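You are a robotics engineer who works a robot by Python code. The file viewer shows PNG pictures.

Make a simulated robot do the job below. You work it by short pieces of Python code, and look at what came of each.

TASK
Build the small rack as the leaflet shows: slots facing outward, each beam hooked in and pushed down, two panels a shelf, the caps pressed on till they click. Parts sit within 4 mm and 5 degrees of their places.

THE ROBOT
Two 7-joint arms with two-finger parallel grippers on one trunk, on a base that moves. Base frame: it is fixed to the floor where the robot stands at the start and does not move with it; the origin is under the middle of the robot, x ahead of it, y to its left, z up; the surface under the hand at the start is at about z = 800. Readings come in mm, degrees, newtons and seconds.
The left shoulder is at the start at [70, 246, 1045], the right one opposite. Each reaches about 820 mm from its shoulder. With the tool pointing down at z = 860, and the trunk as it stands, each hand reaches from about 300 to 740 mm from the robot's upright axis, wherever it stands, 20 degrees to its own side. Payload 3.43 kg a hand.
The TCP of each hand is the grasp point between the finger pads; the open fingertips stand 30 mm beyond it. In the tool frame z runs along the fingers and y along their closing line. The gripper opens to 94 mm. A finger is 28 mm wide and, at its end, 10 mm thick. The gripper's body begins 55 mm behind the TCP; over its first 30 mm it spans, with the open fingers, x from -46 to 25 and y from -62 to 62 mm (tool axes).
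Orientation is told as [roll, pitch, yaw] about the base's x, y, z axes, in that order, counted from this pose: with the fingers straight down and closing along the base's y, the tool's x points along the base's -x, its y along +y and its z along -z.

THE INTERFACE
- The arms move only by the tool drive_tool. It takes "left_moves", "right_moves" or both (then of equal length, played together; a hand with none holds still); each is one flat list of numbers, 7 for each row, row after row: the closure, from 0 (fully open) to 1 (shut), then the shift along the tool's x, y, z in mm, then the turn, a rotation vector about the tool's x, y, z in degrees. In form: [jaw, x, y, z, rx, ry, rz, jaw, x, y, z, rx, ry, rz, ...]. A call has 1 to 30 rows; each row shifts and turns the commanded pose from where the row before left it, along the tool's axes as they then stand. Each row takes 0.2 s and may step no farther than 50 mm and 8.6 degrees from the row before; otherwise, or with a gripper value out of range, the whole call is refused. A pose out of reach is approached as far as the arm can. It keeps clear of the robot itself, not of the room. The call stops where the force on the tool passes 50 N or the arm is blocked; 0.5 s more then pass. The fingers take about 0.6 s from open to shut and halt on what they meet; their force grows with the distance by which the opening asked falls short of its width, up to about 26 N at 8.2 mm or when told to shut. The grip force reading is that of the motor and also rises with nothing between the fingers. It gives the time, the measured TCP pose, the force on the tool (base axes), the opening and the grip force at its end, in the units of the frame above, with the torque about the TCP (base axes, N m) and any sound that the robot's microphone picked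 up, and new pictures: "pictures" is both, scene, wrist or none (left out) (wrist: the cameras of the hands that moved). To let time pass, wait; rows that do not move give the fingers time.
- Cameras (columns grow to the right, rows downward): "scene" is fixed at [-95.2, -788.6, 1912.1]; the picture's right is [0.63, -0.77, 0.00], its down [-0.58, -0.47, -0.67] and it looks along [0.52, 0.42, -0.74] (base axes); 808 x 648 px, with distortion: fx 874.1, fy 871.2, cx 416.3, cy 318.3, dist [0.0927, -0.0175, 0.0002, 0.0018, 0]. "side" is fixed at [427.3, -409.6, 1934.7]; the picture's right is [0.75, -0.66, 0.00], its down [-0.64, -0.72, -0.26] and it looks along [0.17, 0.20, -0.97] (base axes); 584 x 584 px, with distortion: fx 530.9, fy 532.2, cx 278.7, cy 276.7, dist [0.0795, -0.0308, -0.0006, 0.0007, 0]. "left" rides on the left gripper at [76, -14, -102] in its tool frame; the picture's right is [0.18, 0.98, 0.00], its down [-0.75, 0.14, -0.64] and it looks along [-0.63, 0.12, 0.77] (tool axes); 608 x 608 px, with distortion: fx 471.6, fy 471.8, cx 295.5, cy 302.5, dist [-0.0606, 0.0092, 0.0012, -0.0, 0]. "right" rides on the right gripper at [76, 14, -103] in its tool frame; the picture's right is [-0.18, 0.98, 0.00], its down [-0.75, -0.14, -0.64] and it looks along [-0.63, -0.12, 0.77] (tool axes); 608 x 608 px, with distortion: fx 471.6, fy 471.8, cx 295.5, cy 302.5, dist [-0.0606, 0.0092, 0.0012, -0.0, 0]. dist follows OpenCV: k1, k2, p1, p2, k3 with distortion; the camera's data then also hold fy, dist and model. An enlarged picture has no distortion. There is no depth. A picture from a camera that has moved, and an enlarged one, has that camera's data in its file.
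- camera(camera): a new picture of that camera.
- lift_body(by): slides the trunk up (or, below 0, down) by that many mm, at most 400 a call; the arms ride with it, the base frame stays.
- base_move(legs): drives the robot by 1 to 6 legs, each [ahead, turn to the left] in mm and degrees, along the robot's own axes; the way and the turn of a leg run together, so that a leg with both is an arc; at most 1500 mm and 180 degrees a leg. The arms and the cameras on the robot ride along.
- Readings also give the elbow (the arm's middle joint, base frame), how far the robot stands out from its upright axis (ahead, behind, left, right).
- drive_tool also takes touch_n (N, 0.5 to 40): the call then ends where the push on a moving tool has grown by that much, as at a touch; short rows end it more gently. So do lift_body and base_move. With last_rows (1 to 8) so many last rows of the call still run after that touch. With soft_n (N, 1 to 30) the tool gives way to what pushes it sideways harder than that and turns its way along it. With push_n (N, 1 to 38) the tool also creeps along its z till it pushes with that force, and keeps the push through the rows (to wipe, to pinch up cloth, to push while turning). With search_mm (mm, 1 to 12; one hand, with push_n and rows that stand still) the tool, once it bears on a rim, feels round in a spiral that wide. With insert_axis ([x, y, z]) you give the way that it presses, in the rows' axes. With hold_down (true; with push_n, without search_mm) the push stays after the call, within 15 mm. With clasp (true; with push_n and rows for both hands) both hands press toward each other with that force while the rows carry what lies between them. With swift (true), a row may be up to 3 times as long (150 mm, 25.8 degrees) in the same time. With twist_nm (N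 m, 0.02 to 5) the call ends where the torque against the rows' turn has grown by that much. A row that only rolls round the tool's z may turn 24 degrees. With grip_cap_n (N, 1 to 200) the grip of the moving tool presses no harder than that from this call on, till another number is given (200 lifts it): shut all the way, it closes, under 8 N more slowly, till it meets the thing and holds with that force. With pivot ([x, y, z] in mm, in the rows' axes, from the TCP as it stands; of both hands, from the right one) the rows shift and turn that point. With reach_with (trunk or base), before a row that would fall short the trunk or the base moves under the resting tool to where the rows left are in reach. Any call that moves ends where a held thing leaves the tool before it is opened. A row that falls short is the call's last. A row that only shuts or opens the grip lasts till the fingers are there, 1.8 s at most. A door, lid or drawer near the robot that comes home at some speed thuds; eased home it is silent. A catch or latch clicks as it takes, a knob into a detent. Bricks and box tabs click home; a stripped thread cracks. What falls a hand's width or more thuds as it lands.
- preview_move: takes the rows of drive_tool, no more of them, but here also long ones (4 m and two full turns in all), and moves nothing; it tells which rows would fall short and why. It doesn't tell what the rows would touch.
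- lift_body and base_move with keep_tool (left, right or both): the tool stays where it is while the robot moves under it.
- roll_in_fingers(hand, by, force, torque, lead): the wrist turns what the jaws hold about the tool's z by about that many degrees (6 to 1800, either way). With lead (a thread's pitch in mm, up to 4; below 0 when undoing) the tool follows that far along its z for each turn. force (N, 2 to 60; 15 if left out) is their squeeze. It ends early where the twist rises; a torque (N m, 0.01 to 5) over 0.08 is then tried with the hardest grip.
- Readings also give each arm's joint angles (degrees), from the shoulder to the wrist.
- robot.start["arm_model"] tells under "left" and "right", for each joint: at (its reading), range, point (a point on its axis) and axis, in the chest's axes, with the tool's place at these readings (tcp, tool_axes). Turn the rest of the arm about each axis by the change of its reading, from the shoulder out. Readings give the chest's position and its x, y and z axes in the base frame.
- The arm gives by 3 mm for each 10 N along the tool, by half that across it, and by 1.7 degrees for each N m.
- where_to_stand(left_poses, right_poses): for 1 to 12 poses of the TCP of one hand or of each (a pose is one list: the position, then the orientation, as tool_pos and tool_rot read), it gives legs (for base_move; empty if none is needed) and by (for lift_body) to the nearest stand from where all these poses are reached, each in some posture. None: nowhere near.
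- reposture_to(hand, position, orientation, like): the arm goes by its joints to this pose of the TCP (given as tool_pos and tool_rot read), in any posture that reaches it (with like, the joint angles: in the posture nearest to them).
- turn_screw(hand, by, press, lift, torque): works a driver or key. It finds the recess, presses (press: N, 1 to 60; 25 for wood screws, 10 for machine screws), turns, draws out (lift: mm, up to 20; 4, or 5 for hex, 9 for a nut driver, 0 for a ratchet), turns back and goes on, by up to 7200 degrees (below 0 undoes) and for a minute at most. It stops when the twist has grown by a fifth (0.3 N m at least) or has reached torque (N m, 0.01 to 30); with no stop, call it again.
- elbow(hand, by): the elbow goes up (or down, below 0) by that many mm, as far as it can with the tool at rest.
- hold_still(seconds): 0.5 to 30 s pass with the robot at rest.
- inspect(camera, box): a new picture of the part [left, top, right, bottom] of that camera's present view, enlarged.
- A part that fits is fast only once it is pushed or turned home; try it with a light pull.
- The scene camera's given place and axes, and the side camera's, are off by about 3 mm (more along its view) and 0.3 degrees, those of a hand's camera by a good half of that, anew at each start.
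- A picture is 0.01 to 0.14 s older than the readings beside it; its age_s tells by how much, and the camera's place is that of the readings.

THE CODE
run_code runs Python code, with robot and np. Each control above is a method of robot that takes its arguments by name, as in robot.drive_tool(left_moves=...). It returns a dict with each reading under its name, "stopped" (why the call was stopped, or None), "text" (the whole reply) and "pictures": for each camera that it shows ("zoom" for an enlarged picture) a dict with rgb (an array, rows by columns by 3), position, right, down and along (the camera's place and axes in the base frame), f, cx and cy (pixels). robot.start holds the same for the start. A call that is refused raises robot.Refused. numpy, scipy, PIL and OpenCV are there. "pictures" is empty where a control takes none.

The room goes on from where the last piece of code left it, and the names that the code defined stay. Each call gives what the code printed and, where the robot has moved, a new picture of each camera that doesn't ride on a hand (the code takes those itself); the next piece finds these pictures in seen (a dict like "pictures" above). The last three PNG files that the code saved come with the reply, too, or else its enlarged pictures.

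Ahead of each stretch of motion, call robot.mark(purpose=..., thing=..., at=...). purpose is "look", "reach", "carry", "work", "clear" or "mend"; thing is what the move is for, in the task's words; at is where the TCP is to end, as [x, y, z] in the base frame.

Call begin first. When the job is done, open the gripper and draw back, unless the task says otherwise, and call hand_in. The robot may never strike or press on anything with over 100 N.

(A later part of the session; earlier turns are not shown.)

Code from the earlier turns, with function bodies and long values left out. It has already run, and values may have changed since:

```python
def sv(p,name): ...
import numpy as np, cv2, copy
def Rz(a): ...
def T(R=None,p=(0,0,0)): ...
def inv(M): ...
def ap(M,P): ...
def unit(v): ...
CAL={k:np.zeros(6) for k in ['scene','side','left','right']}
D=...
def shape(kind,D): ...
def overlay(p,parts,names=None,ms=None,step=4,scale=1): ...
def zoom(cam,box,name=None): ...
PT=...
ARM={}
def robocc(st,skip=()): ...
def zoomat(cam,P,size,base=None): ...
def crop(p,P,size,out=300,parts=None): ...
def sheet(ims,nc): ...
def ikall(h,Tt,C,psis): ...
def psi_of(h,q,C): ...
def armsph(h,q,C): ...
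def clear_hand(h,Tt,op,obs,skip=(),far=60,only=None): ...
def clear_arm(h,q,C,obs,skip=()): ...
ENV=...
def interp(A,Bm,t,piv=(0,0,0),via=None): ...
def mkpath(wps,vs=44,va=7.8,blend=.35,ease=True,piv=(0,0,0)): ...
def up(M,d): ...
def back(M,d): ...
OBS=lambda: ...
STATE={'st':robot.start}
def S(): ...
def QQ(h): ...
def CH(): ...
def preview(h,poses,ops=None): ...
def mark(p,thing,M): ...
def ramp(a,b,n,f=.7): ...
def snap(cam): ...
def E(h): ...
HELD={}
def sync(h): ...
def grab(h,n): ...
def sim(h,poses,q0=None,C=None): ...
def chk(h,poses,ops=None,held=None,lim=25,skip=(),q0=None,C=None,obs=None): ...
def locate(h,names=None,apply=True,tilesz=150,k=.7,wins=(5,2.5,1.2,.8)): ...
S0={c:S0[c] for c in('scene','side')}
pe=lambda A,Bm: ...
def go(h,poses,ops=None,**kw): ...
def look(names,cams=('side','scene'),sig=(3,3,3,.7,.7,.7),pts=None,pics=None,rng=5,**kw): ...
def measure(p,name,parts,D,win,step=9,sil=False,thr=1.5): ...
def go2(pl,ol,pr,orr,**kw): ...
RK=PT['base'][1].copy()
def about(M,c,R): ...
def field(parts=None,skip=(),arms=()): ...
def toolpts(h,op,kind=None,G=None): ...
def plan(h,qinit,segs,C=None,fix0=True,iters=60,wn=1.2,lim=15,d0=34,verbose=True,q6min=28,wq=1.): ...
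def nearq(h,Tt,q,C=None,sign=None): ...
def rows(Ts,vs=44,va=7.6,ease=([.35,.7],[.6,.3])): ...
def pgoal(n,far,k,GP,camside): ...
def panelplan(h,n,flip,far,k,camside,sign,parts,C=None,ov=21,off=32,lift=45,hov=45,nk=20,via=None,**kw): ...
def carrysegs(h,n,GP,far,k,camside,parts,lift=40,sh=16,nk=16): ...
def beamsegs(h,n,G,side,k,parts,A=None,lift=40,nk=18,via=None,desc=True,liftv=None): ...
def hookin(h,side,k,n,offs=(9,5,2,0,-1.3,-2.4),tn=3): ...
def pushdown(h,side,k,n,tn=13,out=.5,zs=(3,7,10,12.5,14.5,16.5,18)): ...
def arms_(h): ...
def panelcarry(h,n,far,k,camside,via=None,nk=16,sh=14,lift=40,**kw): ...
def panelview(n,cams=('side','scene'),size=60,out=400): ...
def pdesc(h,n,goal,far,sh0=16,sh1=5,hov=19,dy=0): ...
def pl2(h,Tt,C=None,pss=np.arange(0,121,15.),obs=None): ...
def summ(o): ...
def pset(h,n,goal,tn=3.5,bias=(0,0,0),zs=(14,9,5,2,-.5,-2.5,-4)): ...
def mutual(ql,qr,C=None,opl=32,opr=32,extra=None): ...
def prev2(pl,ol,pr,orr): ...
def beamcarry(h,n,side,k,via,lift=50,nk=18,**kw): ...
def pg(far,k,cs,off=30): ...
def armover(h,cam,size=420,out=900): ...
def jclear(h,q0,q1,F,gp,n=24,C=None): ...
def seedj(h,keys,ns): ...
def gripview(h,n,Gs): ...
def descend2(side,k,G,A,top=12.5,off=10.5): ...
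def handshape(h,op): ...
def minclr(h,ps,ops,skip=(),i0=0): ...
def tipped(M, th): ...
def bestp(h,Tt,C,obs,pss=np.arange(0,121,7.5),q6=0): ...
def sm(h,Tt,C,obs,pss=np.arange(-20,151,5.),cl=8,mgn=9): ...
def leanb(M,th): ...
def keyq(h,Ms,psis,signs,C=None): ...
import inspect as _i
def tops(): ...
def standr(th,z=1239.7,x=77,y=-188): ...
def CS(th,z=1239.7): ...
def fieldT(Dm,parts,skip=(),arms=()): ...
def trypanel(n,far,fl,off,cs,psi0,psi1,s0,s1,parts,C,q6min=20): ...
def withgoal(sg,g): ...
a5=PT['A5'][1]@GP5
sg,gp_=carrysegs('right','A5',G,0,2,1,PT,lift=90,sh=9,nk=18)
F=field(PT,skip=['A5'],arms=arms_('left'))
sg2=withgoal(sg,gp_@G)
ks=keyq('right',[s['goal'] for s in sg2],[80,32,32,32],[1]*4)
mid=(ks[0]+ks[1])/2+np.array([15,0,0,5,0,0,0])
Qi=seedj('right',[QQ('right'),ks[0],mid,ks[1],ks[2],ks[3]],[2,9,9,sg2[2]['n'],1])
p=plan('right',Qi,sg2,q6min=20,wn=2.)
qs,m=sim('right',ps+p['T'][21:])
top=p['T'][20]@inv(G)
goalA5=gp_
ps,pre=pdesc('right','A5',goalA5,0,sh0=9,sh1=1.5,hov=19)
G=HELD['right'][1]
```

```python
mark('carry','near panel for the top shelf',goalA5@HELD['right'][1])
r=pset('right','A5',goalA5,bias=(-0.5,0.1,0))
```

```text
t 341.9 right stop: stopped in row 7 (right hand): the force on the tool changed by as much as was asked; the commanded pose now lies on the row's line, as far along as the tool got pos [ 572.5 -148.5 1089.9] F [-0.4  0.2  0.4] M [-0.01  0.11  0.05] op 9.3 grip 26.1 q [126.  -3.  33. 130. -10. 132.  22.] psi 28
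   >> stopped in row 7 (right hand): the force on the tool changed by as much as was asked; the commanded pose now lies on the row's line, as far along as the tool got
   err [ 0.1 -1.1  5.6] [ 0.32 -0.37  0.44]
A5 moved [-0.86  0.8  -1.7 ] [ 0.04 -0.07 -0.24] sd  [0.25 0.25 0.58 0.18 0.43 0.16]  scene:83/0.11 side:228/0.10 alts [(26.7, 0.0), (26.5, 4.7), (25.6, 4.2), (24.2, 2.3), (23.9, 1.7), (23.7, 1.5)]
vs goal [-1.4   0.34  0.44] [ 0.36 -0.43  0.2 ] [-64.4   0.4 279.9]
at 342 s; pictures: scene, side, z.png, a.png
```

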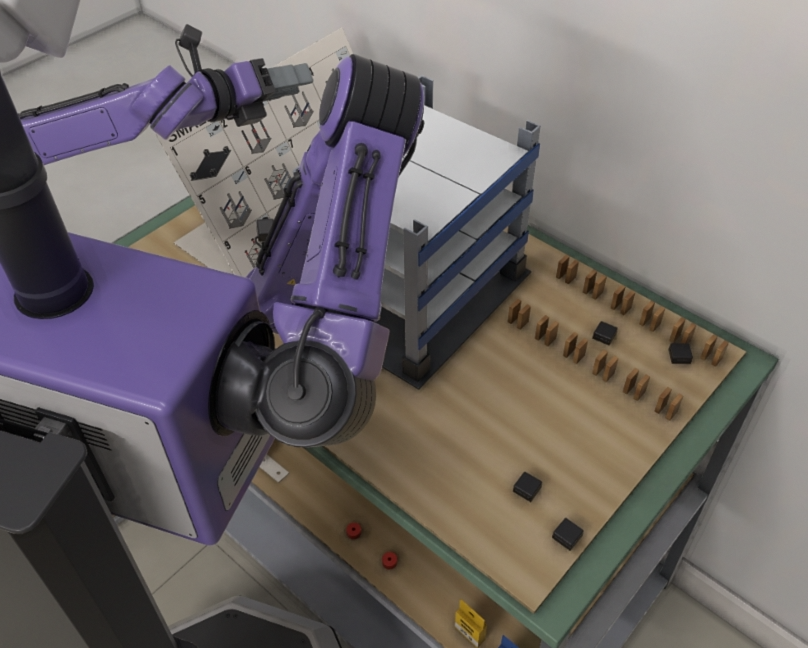

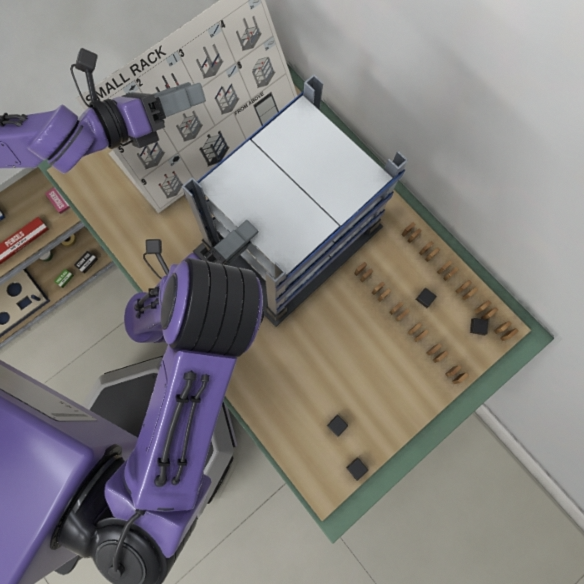

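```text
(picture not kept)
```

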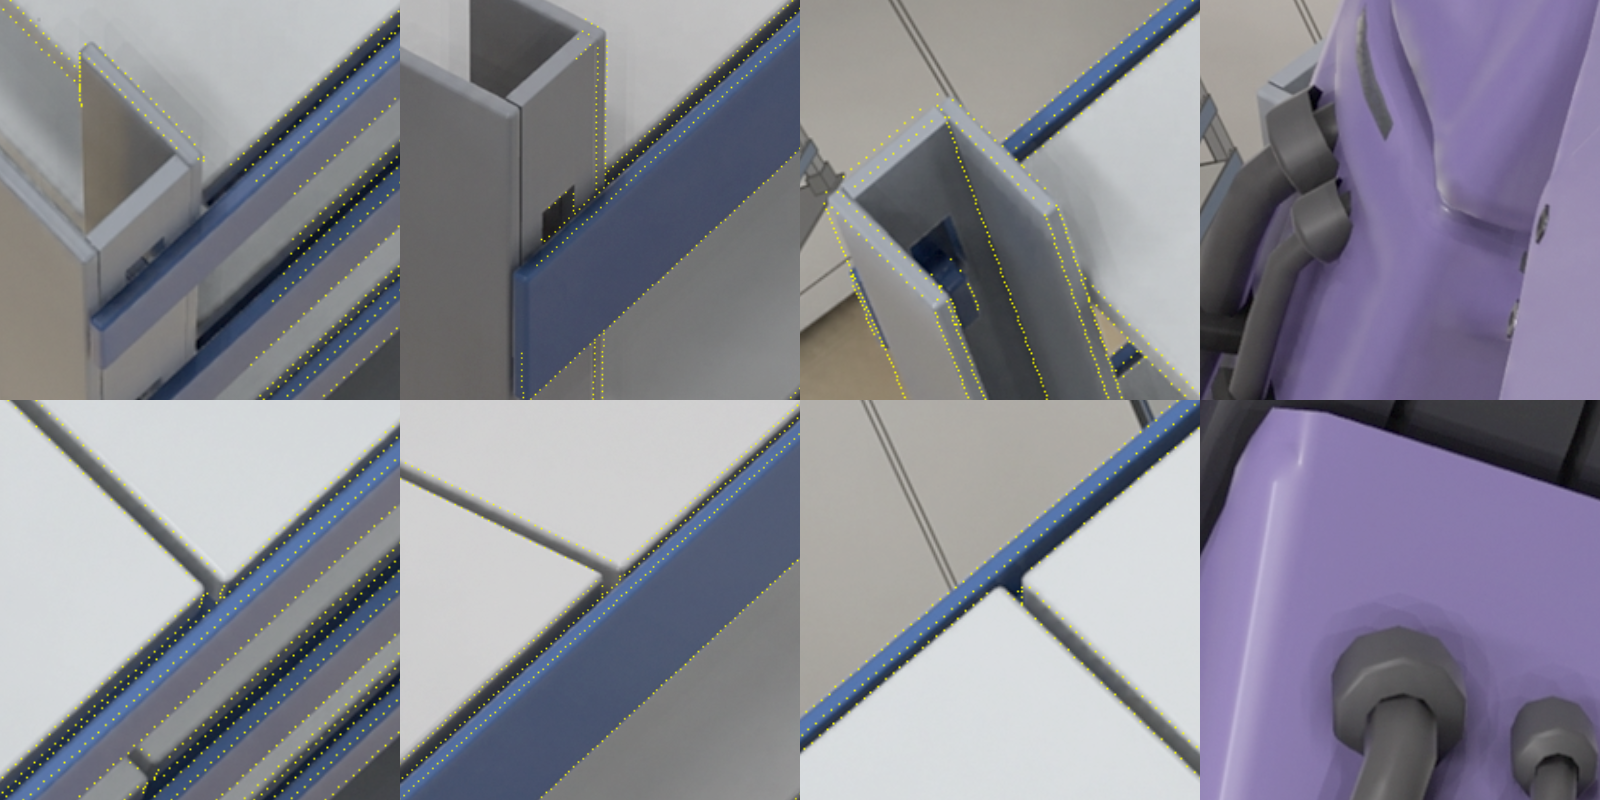

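```python
ims=[]
for n in ('C1','C2','C3','C4'):
    P=ap(PT[n][1],[0,0,8])
    for c in ('side','scene'):
        z=zoomat(c,P,120);z['occ']=robocc(S());ims.append(crop(z,P,110,400,{k:PT[k] for k in ('C1','C2','C3','C4')}))
sv(sheet(ims,4),'a.png')
print(shape('cap',D));print([(np.round(ap(ENV['hold'][1],(lo+hi_)/2)).tolist(),np.round(hi_-lo).tolist()) for lo,hi_,k in shape(ENV['hold'][0],D)])
a_=ARM['right'];print('S',a_['pt'][1],'upper',np.linalg.norm(a_['pt'][3]-a_['pt'][1]),'fore',np.linalg.norm(a_['pt'][5]-a_['pt'][3]),'wrist->tcp',np.linalg.norm(a_['tool'][:3,3]-a_['pt'][5]))
z=zoom('side',[130,150,200,220]);sv(z,'b.png')
```

```text
[(array([-15.1, -15.1,   0. ]), array([15.1, 15.1, 15.2]), 'box')]
[([765.0, -289.0, 831.0], [26.0, 8.0, 39.0]), ([765.0, -309.0, 831.0], [26.0, 8.0, 39.0]), ([763.0, -345.0, 831.0], [26.0, 8.0, 39.0]), ([763.0, -365.0, 831.0], [26.0, 8.0, 39.0]), ([762.0, -401.0, 831.0], [26.0, 8.0, 39.0]), ([762.0, -421.0, 831.0], [26.0, 8.0, 39.0]), ([760.0, -457.0, 831.0], [26.0, 8.0, 39.0]), ([760.0, -477.0, 831.0], [26.0, 8.0, 39.0]), ([759.0, -513.0, 831.0], [26.0, 8.0, 39.0]), ([759.0, -533.0, 831.0], [26.0, 8.0, 39.0]), ([757.0, -569.0, 831.0], [26.0, 8.0, 39.0]), ([757.0, -589.0, 831.0], [26.0, 8.0, 39.0]), ([905.0, -293.0, 831.0], [26.0, 8.0, 39.0]), ([905.0, -313.0, 831.0], [26.0, 8.0, 39.0]), ([903.0, -349.0, 831.0], [26.0, 8.0, 39.0]), ([903.0, -369.0, 831.0], [26.0, 8.0, 39.0]), ([902.0, -405.0, 831.0], [26.0, 8.0, 39.0]), ([902.0, -425.0, 831.0], [26.0, 8.0, 39.0]), ([900.0, -461.0, 831.0], [26.0, 8.0, 39.0]), ([900.0, -481.0, 831.0], [26.0, 8.0, 39.0]), ([899.0, -517.0, 831.0], [26.0, 8.0, 39.0]), ([899.0, -537.0, 831.0], [26.0, 8.0, 39.0]), ([897.0, -573.0, 831.0], [26.0, 8.0, 39.0]), ([897.0, -593.0, 831.0], [26.0, 8.0, 39.0])]
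S [  69.9 -246.2    0.1] upper 291.0548230144967 fore 335.712704555547 wrist->tcp 190.00034210495514
at 342 s; pictures: a.png, b.png
```

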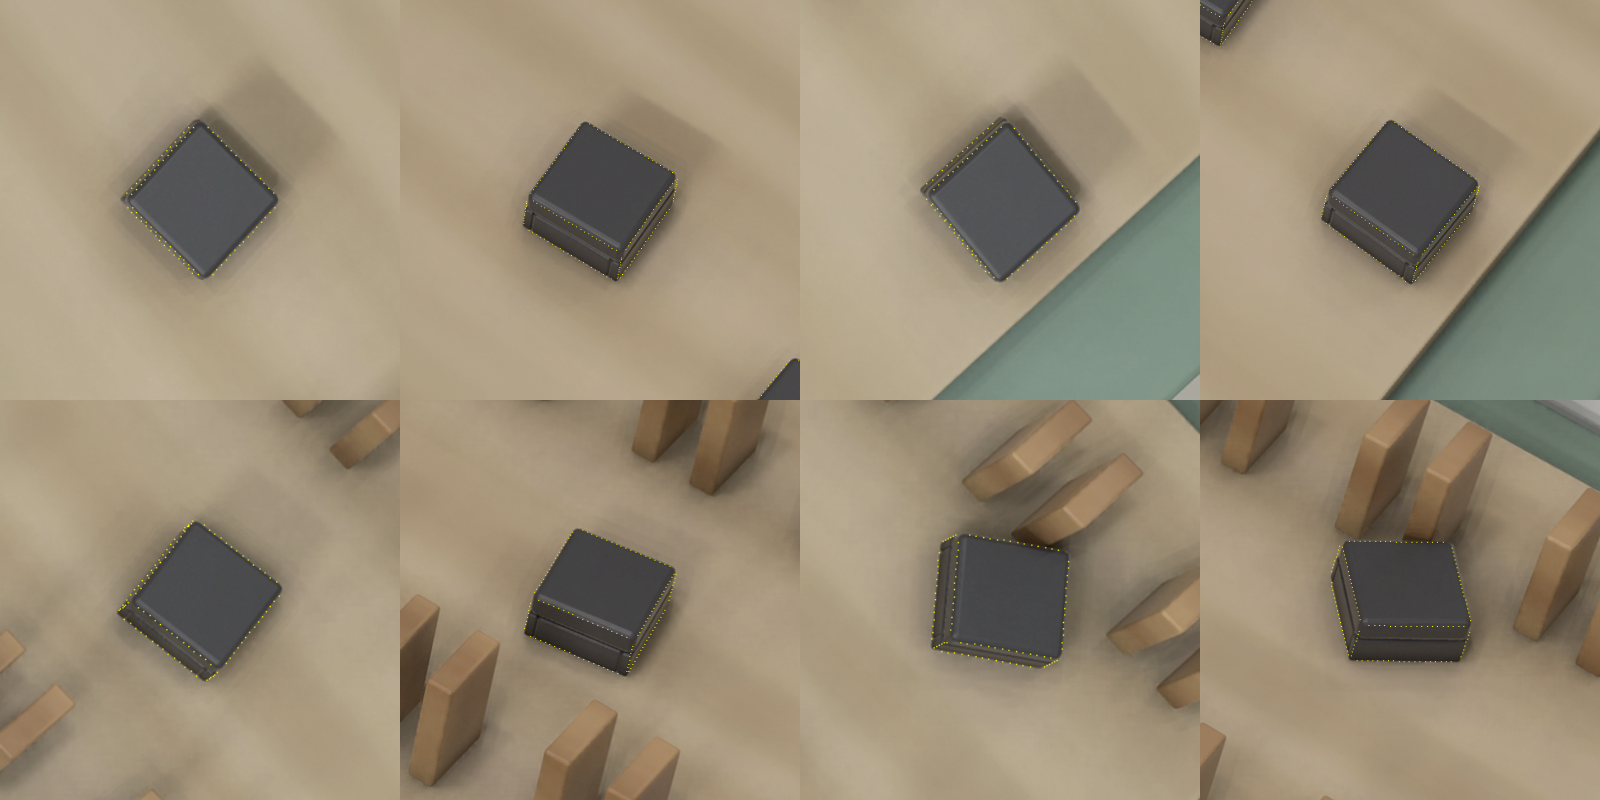

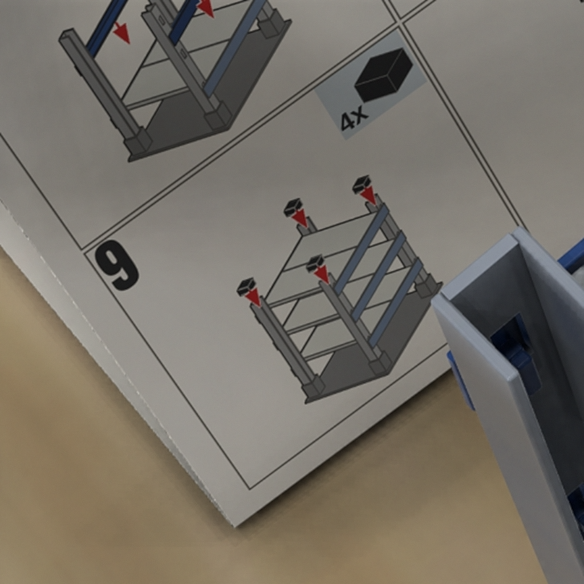

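```python
def gcap(k,t,zt=2.0,uo=0):
    # tool pose in the cap frame: leans toward direction 90k by t degrees, camera on that side; lowest finger corner zt above the cap's rim
    a=np.radians(t);z=np.array([np.sin(a),0,-np.cos(a)]);x=np.array([np.cos(a),0,np.sin(a)])
    R=np.stack([x,np.cross(z,x),z],1);tip=np.array([uo+np.sin(a)*5,0,zt+14*abs(np.sin(a))])
    return T(Rz(90*k))@T(R,tip-30*z)
def capgoal(n):
    M=PT[n][1];top=ap(M,[0,0,D['pL']]);yaw=np.degrees(np.arctan2(M[1,0],M[0,0]));yaw=(yaw+45)%90-45
    return T(Rz(yaw),top-[0,0,10])
PTc=dict(PT);obc={k:v for k,v in OBS().items()}
for n in ('P1','P2','P3','P4'):print(n,np.round(capgoal(n)[:3,3],1),round(np.degrees(np.arctan2(capgoal(n)[1,0],capgoal(n)[0,0])),2))
for th,z in ((20.4,1240),(33,1240),(45,1240),(45,1180),(55,1240)):
    C=CS(th,z);print('heading',th,z)
    for t in (0,15,30):
        s='  t%d'%t
        for n in ('C1','C2','C3','C4','P1','P2','P3','P4'):
            M=PT[n][1] if n[0]=='C' else capgoal(n);s+=' | '+n
            for k in (0,-1,1):
                w=sm('right',M@gcap(k,t),C,{a:b for a,b in obc.items() if a!=n},pss=np.arange(0,121,10.),mgn=12,cl=15)
                w=w.split('-[')[0] if w.startswith('+') else ('-' if w.startswith('-') or w.startswith('(') else w)
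                if w!='-':
                    import re;v=[int(x) for x in re.findall(r'\d+',w)];s+=' k%d:%d-%d'%(k,min(v),max(v))
        print(s)
```

```text
P1 [ 572.6 -237.7 1117.7] 2.28
P2 [ 852.5 -227.6 1117.5] 2.39
P3 [ 845.4  -26.7 1117.3] 3.63
P4 [ 565.4  -36.8 1117.5] 3.39
heading 20.4 1240
  t0 | C1 k0:10-70 k-1:10-70 k1:10-70 | C2 k0:10-20 k-1:10-20 k1:10-20 | C3 | C4 | P1 k0:50-100 k-1:50-100 k1:50-100 | P2 | P3 | P4 k0:10-110 k-1:10-110 k1:10-110
  t15 | C1 k0:10-30 k-1:30-80 k1:30-30 | C2 k0:10-10 k-1:20-30 | C3 k0:20-110 | C4 | P1 k0:60-110 k-1:30-90 k1:60-110 | P2 k0:10-120 | P3 | P4 k0:10-110 k-1:20-90 k1:30-120
  t30 | C1 k-1:40-80 | C2 k0:0-0 k-1:30-70 k1:120-120 | C3 k0:0-100 | C4 k-1:0-110 | P1 k-1:0-70 k1:80-100 | P2 k0:10-120 | P3 | P4 k0:10-100 k-1:40-60 k1:40-120
heading 33 1240
  t0 | C1 k0:0-10 k-1:0-10 k1:0-10 | C2 k0:120-120 k-1:120-120 k1:120-120 | C3 k0:20-100 k-1:20-100 k1:20-100 | C4 | P1 k0:90-100 k-1:90-100 k1:90-100 | P2 k0:0-120 k-1:0-120 k1:0-120 | P3 | P4 k0:10-110 k-1:10-110 k1:10-110
  t15 | C1 k0:0-0 k1:120-120 | C2 k-1:120-120 k1:120-120 | C3 k0:20-80 k-1:0-100 k1:30-100 | C4 k-1:10-100 | P1 k-1:70-90 | P2 k0:10-120 k-1:0-120 k1:20-120 | P3 k0:0-120 | P4 k0:20-100 k-1:0-90 k1:30-120
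  t30 | C1 k-1:40-60 k1:120-120 | C2 k1:120-120 | C3 k0:0-70 k-1:0-100 | C4 k0:50-80 k-1:0-90 | P1 k-1:40-70 k1:110-110 | P2 k0:10-110 k1:40-120 | P3 k0:0-120 | P4 k0:30-100 k-1:10-60 k1:50-110
heading 45 1240
  t0 | C1 k0:120-120 k-1:120-120 k1:120-120 | C2 k0:120-120 k-1:120-120 k1:120-120 | C3 k0:20-70 k-1:20-70 k1:20-70 | C4 | P1 | P2 k0:10-110 k-1:10-110 k1:10-110 | P3 k0:0-120 k-1:0-120 k1:0-120 | P4 k0:50-100 k-1:50-100 k1:50-100
  t15 | C1 k1:120-120 | C2 k-1:120-120 k1:120-120 | C3 k0:20-70 k-1:0-70 k1:30-70 | C4 k0:30-70 k-1:10-60 | P1 | P2 k0:10-100 k-1:0-100 k1:20-110 | P3 k0:10-120 k1:20-120 | P4 k0:50-100 k-1:20-90 k1:70-100
  t30 | C1 k1:120-120 | C2 k1:120-120 | C3 k0:0-50 k-1:0-80 | C4 k-1:0-60 | P1 | P2 k0:100-100 k-1:0-80 k1:40-110 | P3 k0:0-110 k1:40-120 | P4 k0:50-90 k-1:0-70 k1:90-90
heading 45 1180
  t0 | C1 | C2 | C3 k0:20-60 k-1:20-60 k1:20-60 | C4 | P1 k0:100-100 k-1:100-100 k1:100-100 | P2 k0:0-110 k-1:0-110 k1:0-110 | P3 | P4 k0:60-100 k-1:60-100 k1:60-100
  t15 | C1 | C2 | C3 k0:20-60 k-1:0-70 k1:30-60 | C4 k0:30-50 k-1:10-60 | P1 | P2 k0:10-110 k-1:0-90 k1:20-120 | P3 k0:0-100 k1:20-120 | P4 k0:60-90 k-1:30-80 k1:70-110
  t30 | C1 k1:120-120 | C2 k1:120-120 | C3 k0:0-10 k-1:0-80 k1:30-70 | C4 k0:50-120 k-1:0-70 | P1 | P2 k0:100-100 k-1:0-70 k1:40-120 | P3 k0:0-100 k1:40-120 | P4 k0:60-90 k-1:0-60 k1:90-100
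heading 55 1240
  t0 | C1 k0:120-120 k-1:120-120 k1:120-120 | C2 k0:120-120 k-1:120-120 k1:120-120 | C3 k0:20-60 k-1:20-60 k1:20-60 | C4 | P1 | P2 k0:10-100 k-1:10-100 k1:10-100 | P3 k0:10-120 k-1:10-120 k1:10-120 | P4 k0:80-100 k-1:80-100 k1:80-100
  t15 | C1 k1:120-120 | C2 k1:120-120 | C3 k0:100-120 k-1:0-60 k1:30-50 | C4 k-1:10-50 | P1 | P2 k0:100-110 k-1:0-100 k1:100-110 | P3 k0:10-110 k-1:0-100 k1:20-120 | P4 k0:80-100 k-1:60-90
  t30 | C1 k1:120-120 | C2 | C3 k0:0-120 k-1:0-60 | C4 k0:110-120 k-1:0-120 | P1 | P2 k0:110-120 k-1:0-80 k1:100-120 | P3 k0:0-110 k1:40-110 | P4 k-1:10-70
at 342 s; pictures: none, as the robot has not moved
```

```python
def plq(h,Tt,C=None,pss=np.arange(0,121,15.)):
    C=CH() if C is None else C;r=ikall(h,Tt,C,pss)
    if r is None:print('   out');return
    Q,mg,El=r;s=''
    for i in range(len(pss)):
        ks=[k for k in range(4) if Q[i,k,5]>0 and mg[i,k]>0]
        for k in ks:s+=' %d:%s'%(pss[i],np.round(Q[i,k]).astype(int).tolist())
    print('  ',s.replace(', ',','))
for n,opts in (('C1',[(0,0),(-1,0),(-1,15)]),('C2',[(0,0),(-1,0),(-1,15),(-1,25)]),('P1',[(0,0),(1,0),(0,15),(0,25),(-1,15),(-1,25)]),('P4',[(0,0),(1,0),(0,15),(0,25),(1,15)])):
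    for k,t in opts:
        M=PT[n][1] if n[0]=='C' else capgoal(n);print(n,k,t);plq('right',M@gcap(k,t))
print(QQ('right'),ARM['right']['lo'],ARM['right']['hi'])
```

```text
C1 0 0
    15:[136,46,-22,121,87,14,54] 30:[145,59,-23,121,76,28,48] 45:[159,71,-31,121,67,42,40] 60:[23,99,113,121,58,56,32] 75:[99,103,44,121,48,70,22] 90:[124,114,26,121,37,83,12] 105:[135,127,22,121,24,97,-1] 120:[143,140,23,121,10,109,-14]
C1 -1 0
    15:[136,46,-22,121,87,14,144] 30:[145,59,-23,121,76,28,138] 45:[159,71,-31,121,67,42,130] 60:[23,99,113,121,58,56,122] 75:[99,103,44,121,48,70,112] 90:[124,114,26,121,37,83,102] 105:[135,127,22,121,24,97,89] 120:[143,140,23,121,10,109,76]
C1 -1 15
    15:[129,39,-13,123,63,32,169] 30:[133,52,-10,123,57,45,157] 45:[137,66,-8,123,50,59,146] 60:[145,80,-10,123,41,72,135] 75:[119,94,22,123,30,85,124] 90:[138,108,8,123,18,97,111] 105:[143,121,9,123,5,109,96] 120:[147,135,12,123,-10,120,81]
C2 0 0
    15:[-29,124,138,117,98,15,31] 15:[151,56,-42,117,98,15,31] 30:[-8,115,126,117,82,29,31] 45:[25,109,102,117,71,42,25] 60:[66,110,69,117,60,56,18] 75:[95,117,49,117,50,70,9] 90:[113,127,40,117,38,84,-1] 105:[126,138,37,117,25,97,-13] 105:[-54,42,-143,117,25,97,-13] 120:[-44,32,-142,117,11,110,-26]
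C2 -1 0
    15:[-29,124,138,117,98,15,121] 15:[151,56,-42,117,98,15,121] 30:[-8,115,126,117,82,29,121] 45:[25,109,102,117,71,42,115] 60:[66,110,69,117,60,56,108] 75:[95,117,49,117,50,70,99] 90:[113,127,40,117,38,84,89] 105:[126,138,37,117,25,97,77] 105:[-54,42,-143,117,25,97,77] 120:[-44,32,-142,117,11,110,64]
C2 -1 15
    15:[141,51,-30,122,58,31,161] 30:[-25,117,144,122,54,44,148] 30:[155,63,-36,122,54,44,148] 45:[1,107,125,122,47,57,136] 60:[53,104,81,122,39,70,125] 75:[96,111,46,122,29,82,113] 90:[116,121,33,122,18,94,100] 90:[-64,59,-147,122,18,94,100] 105:[128,133,29,122,5,106,86] 120:[137,145,29,122,-8,115,71]
C2 -1 25
    15:[133,48,-21,123,52,44,167] 30:[142,61,-23,123,46,57,155] 45:[158,73,-32,123,38,69,143] 60:[33,98,100,123,28,82,131] 75:[102,105,37,123,17,94,118] 90:[122,117,24,123,5,105,104] 105:[132,130,21,123,-8,114,89] 120:[139,143,22,123,-22,122,73]
P1 0 0
    0:[167,-1,4,114,163,62,6] 15:[166,12,11,114,145,64,19] 30:[162,25,19,114,127,70,30] 45:[156,37,30,114,110,80,36] 60:[-35,132,-136,114,93,92,39] 60:[145,48,44,114,93,92,39] 75:[-53,124,-115,114,77,106,38] 75:[127,56,65,114,77,106,38] 90:[103,59,92,114,59,123,32] 105:[79,55,119,114,36,144,20]
P1 1 0
    0:[167,-1,4,114,163,62,-84] 15:[166,12,11,114,145,64,-71] 30:[162,25,19,114,127,70,-60] 45:[156,37,30,114,110,80,-54] 60:[-35,132,-136,114,93,92,-51] 60:[145,48,44,114,93,92,-51] 75:[-53,124,-115,114,77,106,-52] 75:[127,56,65,114,77,106,-52] 90:[103,59,92,114,59,123,-58] 105:[79,55,119,114,36,144,-70]
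P1 0 15
    30:[169,27,20,126,114,59,49] 45:[162,39,29,126,96,71,53] 60:[-30,129,-137,126,81,86,53] 60:[150,51,43,126,81,86,53] 75:[-50,121,-115,126,65,102,49] 75:[130,59,65,126,65,102,49] 90:[102,62,95,126,48,119,41] 105:[75,57,123,126,25,141,25]
P1 0 25
    45:[164,41,30,133,84,69,66] 60:[-28,128,-137,133,70,85,63] 60:[152,52,43,133,70,85,63] 75:[-49,119,-115,133,55,101,56] 75:[131,61,65,133,55,101,56] 90:[100,63,97,133,38,119,45] 105:[72,58,125,133,16,140,28]
P1 -1 15
    0:[163,-3,11,109,145,73,107] 15:[160,9,19,109,128,79,117] 30:[154,21,28,109,112,87,124] 45:[147,32,39,109,96,98,127] 60:[-45,139,-126,109,79,112,126] 60:[135,41,54,109,79,112,126] 75:[-61,133,-108,109,61,128,121] 75:[119,47,72,109,61,128,121] 90:[100,48,94,109,36,149,108]
P1 -1 25
    0:[159,-6,15,105,134,82,111] 15:[155,6,23,105,119,89,119] 30:[149,17,32,105,103,99,123] 45:[141,27,44,105,86,111,124] 60:[-51,145,-122,105,69,126,121] 60:[129,35,58,105,69,126,121] 75:[-65,139,-105,105,46,145,111] 75:[115,41,75,105,46,145,111]
P4 0 0
    0:[150,-14,23,85,160,73,23] 15:[145,-4,32,85,143,75,33] 30:[139,4,43,85,125,80,41] 45:[130,11,54,85,108,87,46] 60:[121,17,67,85,91,97,48] 75:[110,20,81,85,74,109,46] 90:[98,20,95,85,55,122,41] 105:[87,18,109,85,33,139,30] 120:[77,13,122,85,1,162,9]
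P4 1 0
    0:[150,-14,23,85,160,73,-67] 15:[145,-4,32,85,143,75,-57] 30:[139,4,43,85,125,80,-49] 45:[130,11,54,85,108,87,-44] 60:[121,17,67,85,91,97,-42] 75:[110,20,81,85,74,109,-44] 90:[98,20,95,85,55,122,-49] 105:[87,18,109,85,33,139,-60] 120:[77,13,122,85,1,162,-81]
P4 0 15
    0:[158,-13,29,96,150,57,42] 15:[151,-3,37,96,130,62,53] 30:[143,6,46,96,111,70,60] 45:[134,13,57,96,94,81,62] 60:[123,18,69,96,77,94,61] 75:[110,21,83,96,60,107,57] 90:[98,21,97,96,41,123,48] 105:[85,19,110,96,18,140,34]
P4 0 25
    0:[161,-13,33,103,137,49,59] 15:[153,-3,40,103,116,57,69] 30:[145,6,49,103,98,68,73] 45:[135,13,59,103,81,81,73] 60:[123,19,71,103,65,95,69] 75:[110,22,83,103,48,109,62] 90:[97,22,97,103,29,125,51] 105:[84,19,110,103,5,144,34]
P4 1 15
    15:[151,2,28,96,161,57,-62] 30:[144,11,38,96,140,60,-50] 45:[136,20,50,96,121,66,-41] 60:[125,26,63,96,103,76,-37] 75:[112,30,79,96,86,88,-36] 90:[98,31,95,96,69,101,-38] 105:[85,28,111,96,51,115,-45] 120:[74,23,125,96,30,131,-55]
[126.5  -3.1  32.7 129.5 -10.5 132.4  22.1] [ -66.  -23. -147.    2. -164. -164. -172.] [170. 147. 147. 144. 164. 164. 172.]
at 342 s; pictures: none, as the robot has not moved
```

```python
HELD.pop('right',None);A=E('right')
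GC=gcap(0,0,zt=2.5);c1=PT['C1'][1]@GC
bk=up(back(A,32),[0,0,3])
ps0=[A,back(A,5),back(A,16),bk];qs,m=sim('right',ps0);print(m)
Fr=field(PT,arms=arms_('left'));gpr=toolpts('right',44)
RR={}
for ps_,mid_ in ((88,[140,50,45,133,15,105,20]),(30,[145,30,10,135,40,70,30])):
    sg=[dict(n=16,goal=up(c1,85),F=Fr,g=gpr,start=bk),dict(n=1,goal=up(c1,42),F=Fr,g=gpr,free=False)]
    ks=[nearq('right',s['goal'],np.array([124,114,26,121,37,83,12] if ps_>50 else [145,59,-23,121,76,28,48])) for s in sg]
    p=plan('right',seedj('right',[qs[-1],mid_,ks[0],ks[1]],[8,8,1]),sg,d0=40,lim=13,q6min=20);RR[ps_]=p;print([round(psi_of('right',q,CH())) for q in p['Q'][::2]]);pshow(p,2)
```

```text
(10.6, 'q4@3')
plan cost 27 it 12 clr 20 arm 50 marg (10.6, 'q4@0') null 2 len 17.2 q [128.  -7.  36. 133.  -9. 138.  22.] [123. 119.  35. 126.  33.  95.   5.]
[27, 39, 47, 57, 69, 81, 90, 97, 99]
[ 528. -147. 1110.] [ 1.  -0.1 -0.1] [0.1 1.  0.1] [129.  -2.  44. 132.  -1. 140.  18.] [20. 50.]
[ 536. -164. 1156.] [ 0.9 -0.3 -0.2] [0.3 0.9 0.2] [132.  11.  54. 131.  10. 141.  13.] [27. 50.]
[ 562. -209. 1194.] [ 0.8 -0.4 -0.4] [0.5 0.8 0.3] [135.  29.  59. 131.  18. 139.   8.] [25. 50.]
[ 584. -272. 1193.] [ 0.7 -0.4 -0.6] [0.7 0.7 0.3] [135.  47.  60. 131.  24. 136.   5.] [25. 50.]
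[ 594. -335. 1154.] [ 0.5 -0.4 -0.8] [0.8 0.5 0.2] [132.  64.  58. 131.  28. 132.   4.] [39. 50.]
[ 587. -394. 1098.] [ 0.3 -0.3 -0.9] [0.9 0.3 0.2] [128.  81.  56. 131.  31. 125.   4.] [62. 50.]
[ 563. -446. 1034.] [ 0.1 -0.2 -1. ] [1.  0.2 0.1] [125.  98.  53. 131.  34. 118.   3.] [82. 50.]
[ 525. -484.  966.] [ 0. -0. -1.] [1.  0.1 0. ] [121. 115.  48. 131.  35. 109.   1.] [82. 50.]
[ 510. -496.  887.] [ 0.  0. -1.] [1.  0.1 0. ] [123. 119.  35. 126.  33.  95.   5.] [99. 50.]
plan cost 290 it 52 clr -0 arm 50 marg (-3.0, 'q1@16') null 80 len 20.7 q [128.  -7.  36. 133.  -9. 138.  22.] [164.  60. -34. 126.  79.  37.  38.]
[27, 35, 46, 52, 49, 45, 44, 43, 37]
[ 534. -144. 1096.] [ 1.  -0.  -0.1] [0. 1. 0.] [129.  -4.  41. 132.  -0. 135.  20.] [22. 50.]
[ 580. -196. 1097.] [ 0.9 -0.2 -0.3] [ 0.2  1.  -0. ] [131.  14.  40. 133.  12. 120.  18.] [12. 50.]
[ 645. -363. 1104.] [ 0.6 -0.4 -0.7] [ 0.4  0.9 -0.2] [153.  49.  19. 132.  34.  93.  -6.] [18. 50.]
[ 669. -415. 1090.] [ 0.3 -0.5 -0.8] [ 0.5  0.8 -0.3] [152.  49.  16. 114.  60.  91. -25.] [65. 50.]
[ 663. -428. 1048.] [ 0.1 -0.4 -0.9] [ 0.6  0.7 -0.3] [144.  47.  15. 106.  74.  89. -24.] [64. 50.]
[ 642. -421.  989.] [-0.1 -0.4 -0.9] [ 0.8  0.6 -0.3] [136.  47.  15. 104.  82.  82.  -9.] [71. 50.]
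[ 611. -414.  932.] [-0.1 -0.3 -1. ] [ 0.9  0.4 -0.2] [131.  49.  13. 106.  86.  70.  12.] [80. 50.]
[ 555. -450.  916.] [-0.1 -0.1 -1. ] [ 1.   0.1 -0.1] [149.  58.  -8. 120.  83.  56.  30.] [66. 50.]
[ 510. -496.  887.] [ 0.  0. -1.] [1.  0.1 0. ] [164.  60. -34. 126.  79.  37.  38.] [99. 50.]
at 342 s; pictures: none, as the robot has not moved
```

```python
p1=RR[88]
def capcarry(q0,A,G,goalM,parts,n,C=None,lift=45,hov=18,nk=10,via=None,start_free=False,arms=()):
    C=CH() if C is None else C;F=field(parts,skip=[n],arms=arms);gp=toolpts('right',30,'cap',G);g=goalM@G
    sg=[dict(n=1,goal=up(A,lift),start=A,F=F,g=gp,free=False),dict(n=nk,goal=up(g,10+hov+28),F=F,g=gp,via=via or [T(interp(A,g,.4)[:3,:3],[A[0,3]*.7+g[0,3]*.3,A[1,3]*.75+g[1,3]*.25,1150]),up(interp(A,g,.75),[0,0,1215-interp(A,g,.75)[2,3]])]),dict(n=1,goal=up(g,10+hov),F=F,g=gp,free=False)]
    p=plan('right',seedc('right',q0,sg,C),sg,C,d0=36,fix0=not start_free);print('    psi',[round(psi_of('right',q,C)) for q in p['Q'][::2]]);return p
def visib(q,M,P,C=None,op=30):
    C=CH() if C is None else C;sp=armsph('right',q,C);bs=handshape('right',op);o={}
    for c in ('side','scene'):
        cp=np.array(S0[c]['position']);u=unit(cp-P);t=np.clip((sp[:,:3]-P)@u,0,2000);d=np.linalg.norm(sp[:,:3]-P-t[:,None]*u,axis=1)-sp[:,3]
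        L=ap(inv(M),P+u*np.arange(30,300,3.)[:,None]);dh=min((np.linalg.norm(np.maximum(np.maximum(lo-L,L-hi_),0),axis=1)).min() for lo,hi_,k in bs)
        o[c]=(round(float(d.min())),round(float(dh)))
    return o
qg=sim('right',[up(c1,20),c1],p1['Q'][-1])[0][-1];print(np.round(qg),psi_of('right',qg,CH()))
for pn in ('P4','P1'):
    p=capcarry(qg,c1,GC,capgoal(pn),PT,'C1');print(pn,visib(p['Q'][-1],p['T'][-1],capgoal(pn)[:3,3]+[0,0,15]),mutual(QQ('left'),p['Q'][-1]))
    if pn=='P4':pshow(p,2)
```

```text
[128. 118.  24. 121.  33.  88.   8.] 94.6762436928937
plan cost 28 it 7 clr 21 arm 50 marg (14.9, 'q4@3') null 9 len 15.1 q [128. 118.  24. 121.  33.  88.   8.] [119.  18.  73.  83.  85. 105.  45.]
    psi [95, 98, 94, 81, 70, 65, 65]
P4 {'side': (-21, 0), 'scene': (64, 3)} -12.596716850584528
[ 510. -496.  890.] [ 0.  0. -1.] [1.  0.1 0. ] [123. 119.  35. 126.  34.  95.   5.] [99. 50.]
[ 540. -447.  991.] [-0. -0. -1.] [ 1.   0.1 -0. ] [129. 106.  44. 129.  42. 111.   7.] [82. 50.]
[ 565. -371. 1098.] [-0. -0. -1.] [ 1.   0.1 -0. ] [137.  83.  49. 125.  60. 115.  18.] [73. 50.]
[ 574. -266. 1184.] [-0. -0. -1.] [ 1.   0.1 -0. ] [135.  58.  61. 113.  77. 114.  28.] [21. 50.]
[ 571. -135. 1217.] [-0. -0. -1.] [ 1.   0.1 -0. ] [128.  34.  71.  96.  85. 111.  37.] [66. 50.]
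[ 565.  -37. 1206.] [ 0.  0. -1.] [1.  0.1 0. ] [122.  17.  74.  81.  86. 108.  42.] [55. 50.]
plan cost 15 it 7 clr 30 arm 50 marg (14.9, 'q4@4') null 6 len 10.9 q [128. 118.  24. 121.  33.  88.   8.] [132.  54.  63. 113.  80. 109.  35.]
    psi [95, 98, 97, 90, 81, 75, 73]
P1 {'side': (-18, 0), 'scene': (41, 4)} 179.84956672084178
at 342 s; pictures: none, as the robot has not moved
```

```python
psR=[A,back(A,4),back(A,14)]+mkpath([back(A,14)]+[bk]+p1['T'][1:],vs=42,blend=.3,ease=([.4,.6,.8],[.7,.45,.25]))
opsR=[30]*8+ramp(30,46,len(psR)-8,.5)
chk('right',psR[1:],opsR[1:],lim=25)
for i in range(1,8):print(i,clear_hand('right',psR[i],30,OBS())[:3])
parkL=up(about(E('left'),E('left')[:3,3],Rz(15)),[-60,170,15])
psL=[E('left')]*6+mkpath([E('left'),parkL],vs=18,va=3,ease=([.35,.7],[.6,.3]))
chk('left',psL[6:],30,lim=60);ql=sim('left',psL)[0][-1];print(len(psL),len(psR))
pP4=capcarry(qg,c1,GC,capgoal('P4'),PT,'C1');print(min(mutual(ql,q) for q in pP4['Q']))
prev2(psL,30,psR,opsR)
```

```text
rows 24 margin (10.9, 'q4@3') maxstep 8 min|q6| 94
  hand-A5 8.5@0
  q first [126.9  -3.4  32.9 130.3 -10.4 133.   22.1] last [122.2 118.5  35.1 125.6  34.3  94.1   5.3] psi [27, 31, 42, 55, 71, 86, 96, 97]
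1 [(8.5, 'A5'), (53.1, 'A3'), (60.0, 'B1')]
2 [(8.5, 'A5'), (56.0, 'A3'), (60.0, 'B1')]
3 [(13.2, 'A5'), (60.0, 'A3'), (60.0, 'B1')]
4 [(17.9, 'A5'), (60.0, 'A3'), (60.0, 'B1')]
5 [(23.2, 'A5'), (60.0, 'A3'), (60.0, 'B1')]
6 [(26.1, 'A5'), (54.9, 'P1'), (60.0, 'B2')]
7 [(33.3, 'A5'), (48.0, 'P1'), (60.0, 'B2')]
rows 13 margin (22.5, 'q3@12') maxstep 2 min|q6| 52
  
  q first [ 64.8  40.8 116.7 113.1   8.3  55.3  83.7] last [ 60.3  64.9 124.5 120.2  13.8  52.3  88.2] psi [111, 111, 110, 110, 109, 108, 108, 107, 106, 105, 105, 104, 104]
19 25
plan cost 28 it 7 clr 21 arm 50 marg (14.9, 'q4@3') null 9 len 15.1 q [128. 118.  24. 121.  33.  88.   8.] [119.  18.  73.  83.  85. 105.  45.]
    psi [95, 98, 94, 81, 70, 65, 65]
133.16235656668576
preview: every row is in reach
at 342 s; pictures: scene, side
```

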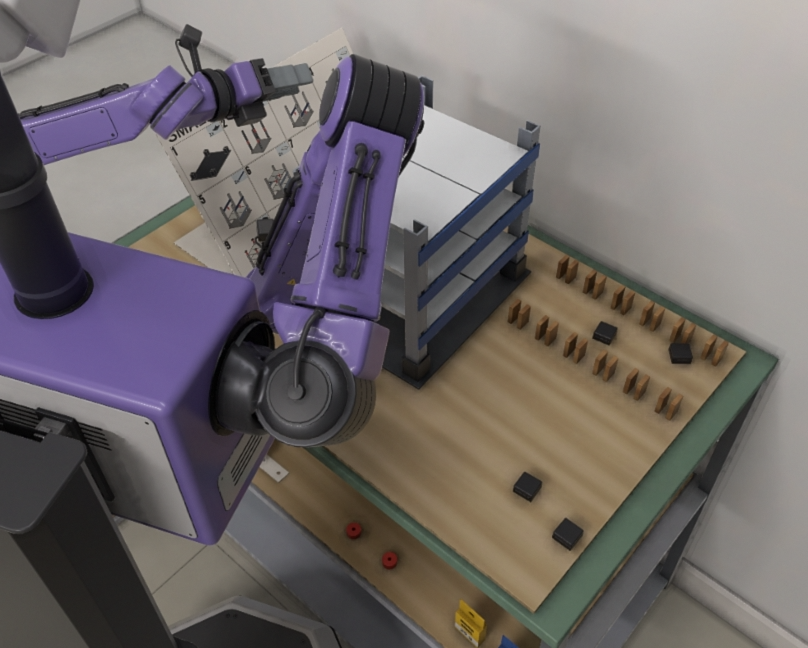

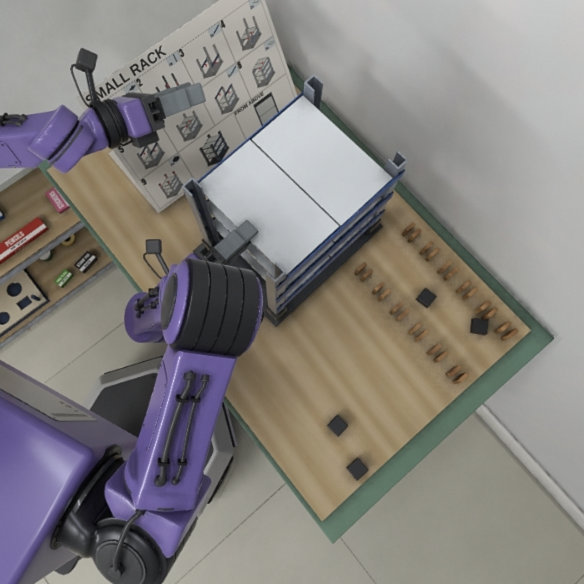

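```python
mark('reach','cap for the near left post',c1)
r=go2(psL,30,psR,opsR)
look(['A5','A6'],sig=(2,2,1,.7,.7,.7),rng=2)
for n in ('A5','A6'):print(n,np.round(ap(inv(RK),PT[n][1][:3,3]),2))
Tm=locate('right');print(pe(E('right'),c1));b=STATE['hand'];sv(overlay(b,PT),'b.png')
```

```text
t 347.7 left stop: None pos [ 578.9  231.  1211.4] F [0.4 0.2 0.6] M [ 0.02 -0.01 -0.01] op 30.3 grip 0.0 q [ 62.  65. 124. 120.  14.  52.  88.] psi 104
   err [1.4 1.4 6.2] [ 0.9  -0.1  -0.01]
t 347.7 right stop: None pos [ 508.6 -495.9  885.7] F [ 0.  -0.1  0.4] M [0.01 0.02 0.01] op 45.6 grip 0.0 q [122. 119.  35. 126.  34.  94.   6.] psi 96
   err [-1.2 -0.4 -0.9] [-0.1  -0.01 -0.07]
A5 moved [ 0.43 -0.16 -0.45] [-0.02  0.57  0.03] sd  [0.21 0.19 0.27 0.09 0.14 0.1 ]  scene:494/0.08 side:309/0.09 alts [(46.7, 0.0), (46.6, 0.0), (46.5, 0.3), (46.4, 0.4), (46.4, 0.3), (46.0, 0.4)]
A6 moved [-0.15  0.03 -0.67] [ 0.36 -0.34 -0.03] sd  [0.28 0.24 0.36 0.12 0.19 0.13]  scene:319/0.14 side:210/0.10 alts [(34.8, 0.0), (34.4, 0.4), (34.4, 0.3), (32.6, 0.2), (32.6, 0.1), (32.4, 0.2)]
A5 [-64.    0.2 279.5]
A6 [ 62.7  -0.5 279.6]
C1:193/0.07 C2:130/0.31
seen-tracked [-2.03 -4.02 -2.82] [0.4  0.12 0.2 ] seen-read [-1.51 -3.86 -2.46] [0.45 0.13 0.23]
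[-2.14 -3.03 39.52] [0.23 0.08 0.11]
at 348 s; pictures: scene, side, z.png, b.png
```

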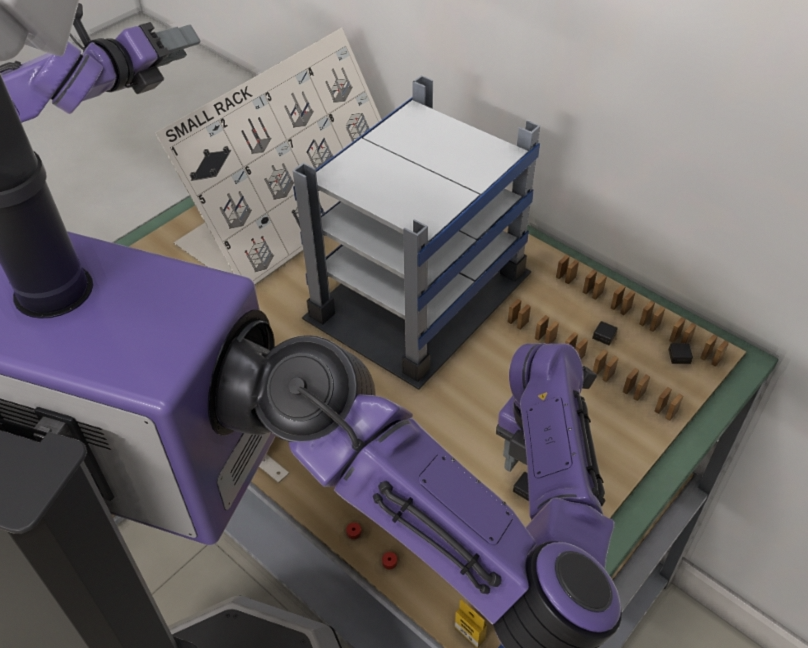

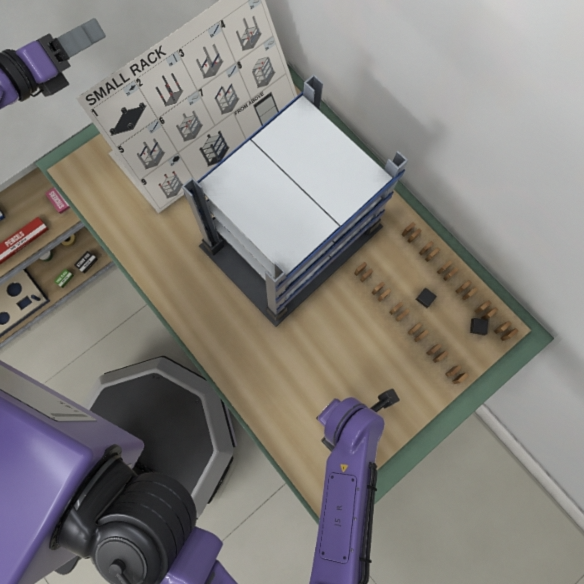

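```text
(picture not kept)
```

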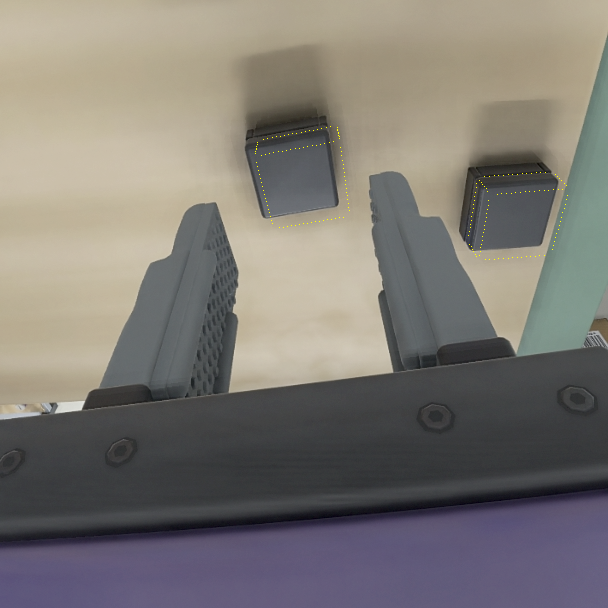

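```python
z=zoom('right',[230,100,360,230]);z['occ']={};z['cam']='tmp'
z2=zoom('right',[445,140,575,270]);z2['occ']={};z2['cam']='tmp'
sv(np.hstack([overlay(z,{k:PT[k] for k in ('C1','C2')},step=5),overlay(z2,{k:PT[k] for k in ('C1','C2')},step=5)]),'a.png')
print(CAL)
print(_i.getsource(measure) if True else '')
```

```text
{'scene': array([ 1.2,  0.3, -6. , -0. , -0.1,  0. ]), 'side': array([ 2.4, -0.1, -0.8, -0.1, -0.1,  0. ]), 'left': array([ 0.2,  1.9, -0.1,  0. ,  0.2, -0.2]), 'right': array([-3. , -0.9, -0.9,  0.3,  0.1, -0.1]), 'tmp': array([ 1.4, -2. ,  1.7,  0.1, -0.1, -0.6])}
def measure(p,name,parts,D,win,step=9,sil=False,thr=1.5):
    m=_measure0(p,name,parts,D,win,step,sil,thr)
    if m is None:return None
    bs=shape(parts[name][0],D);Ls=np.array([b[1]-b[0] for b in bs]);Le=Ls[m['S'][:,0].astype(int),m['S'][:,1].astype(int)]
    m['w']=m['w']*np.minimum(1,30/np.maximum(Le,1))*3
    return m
at 348 s; pictures: a.png
```

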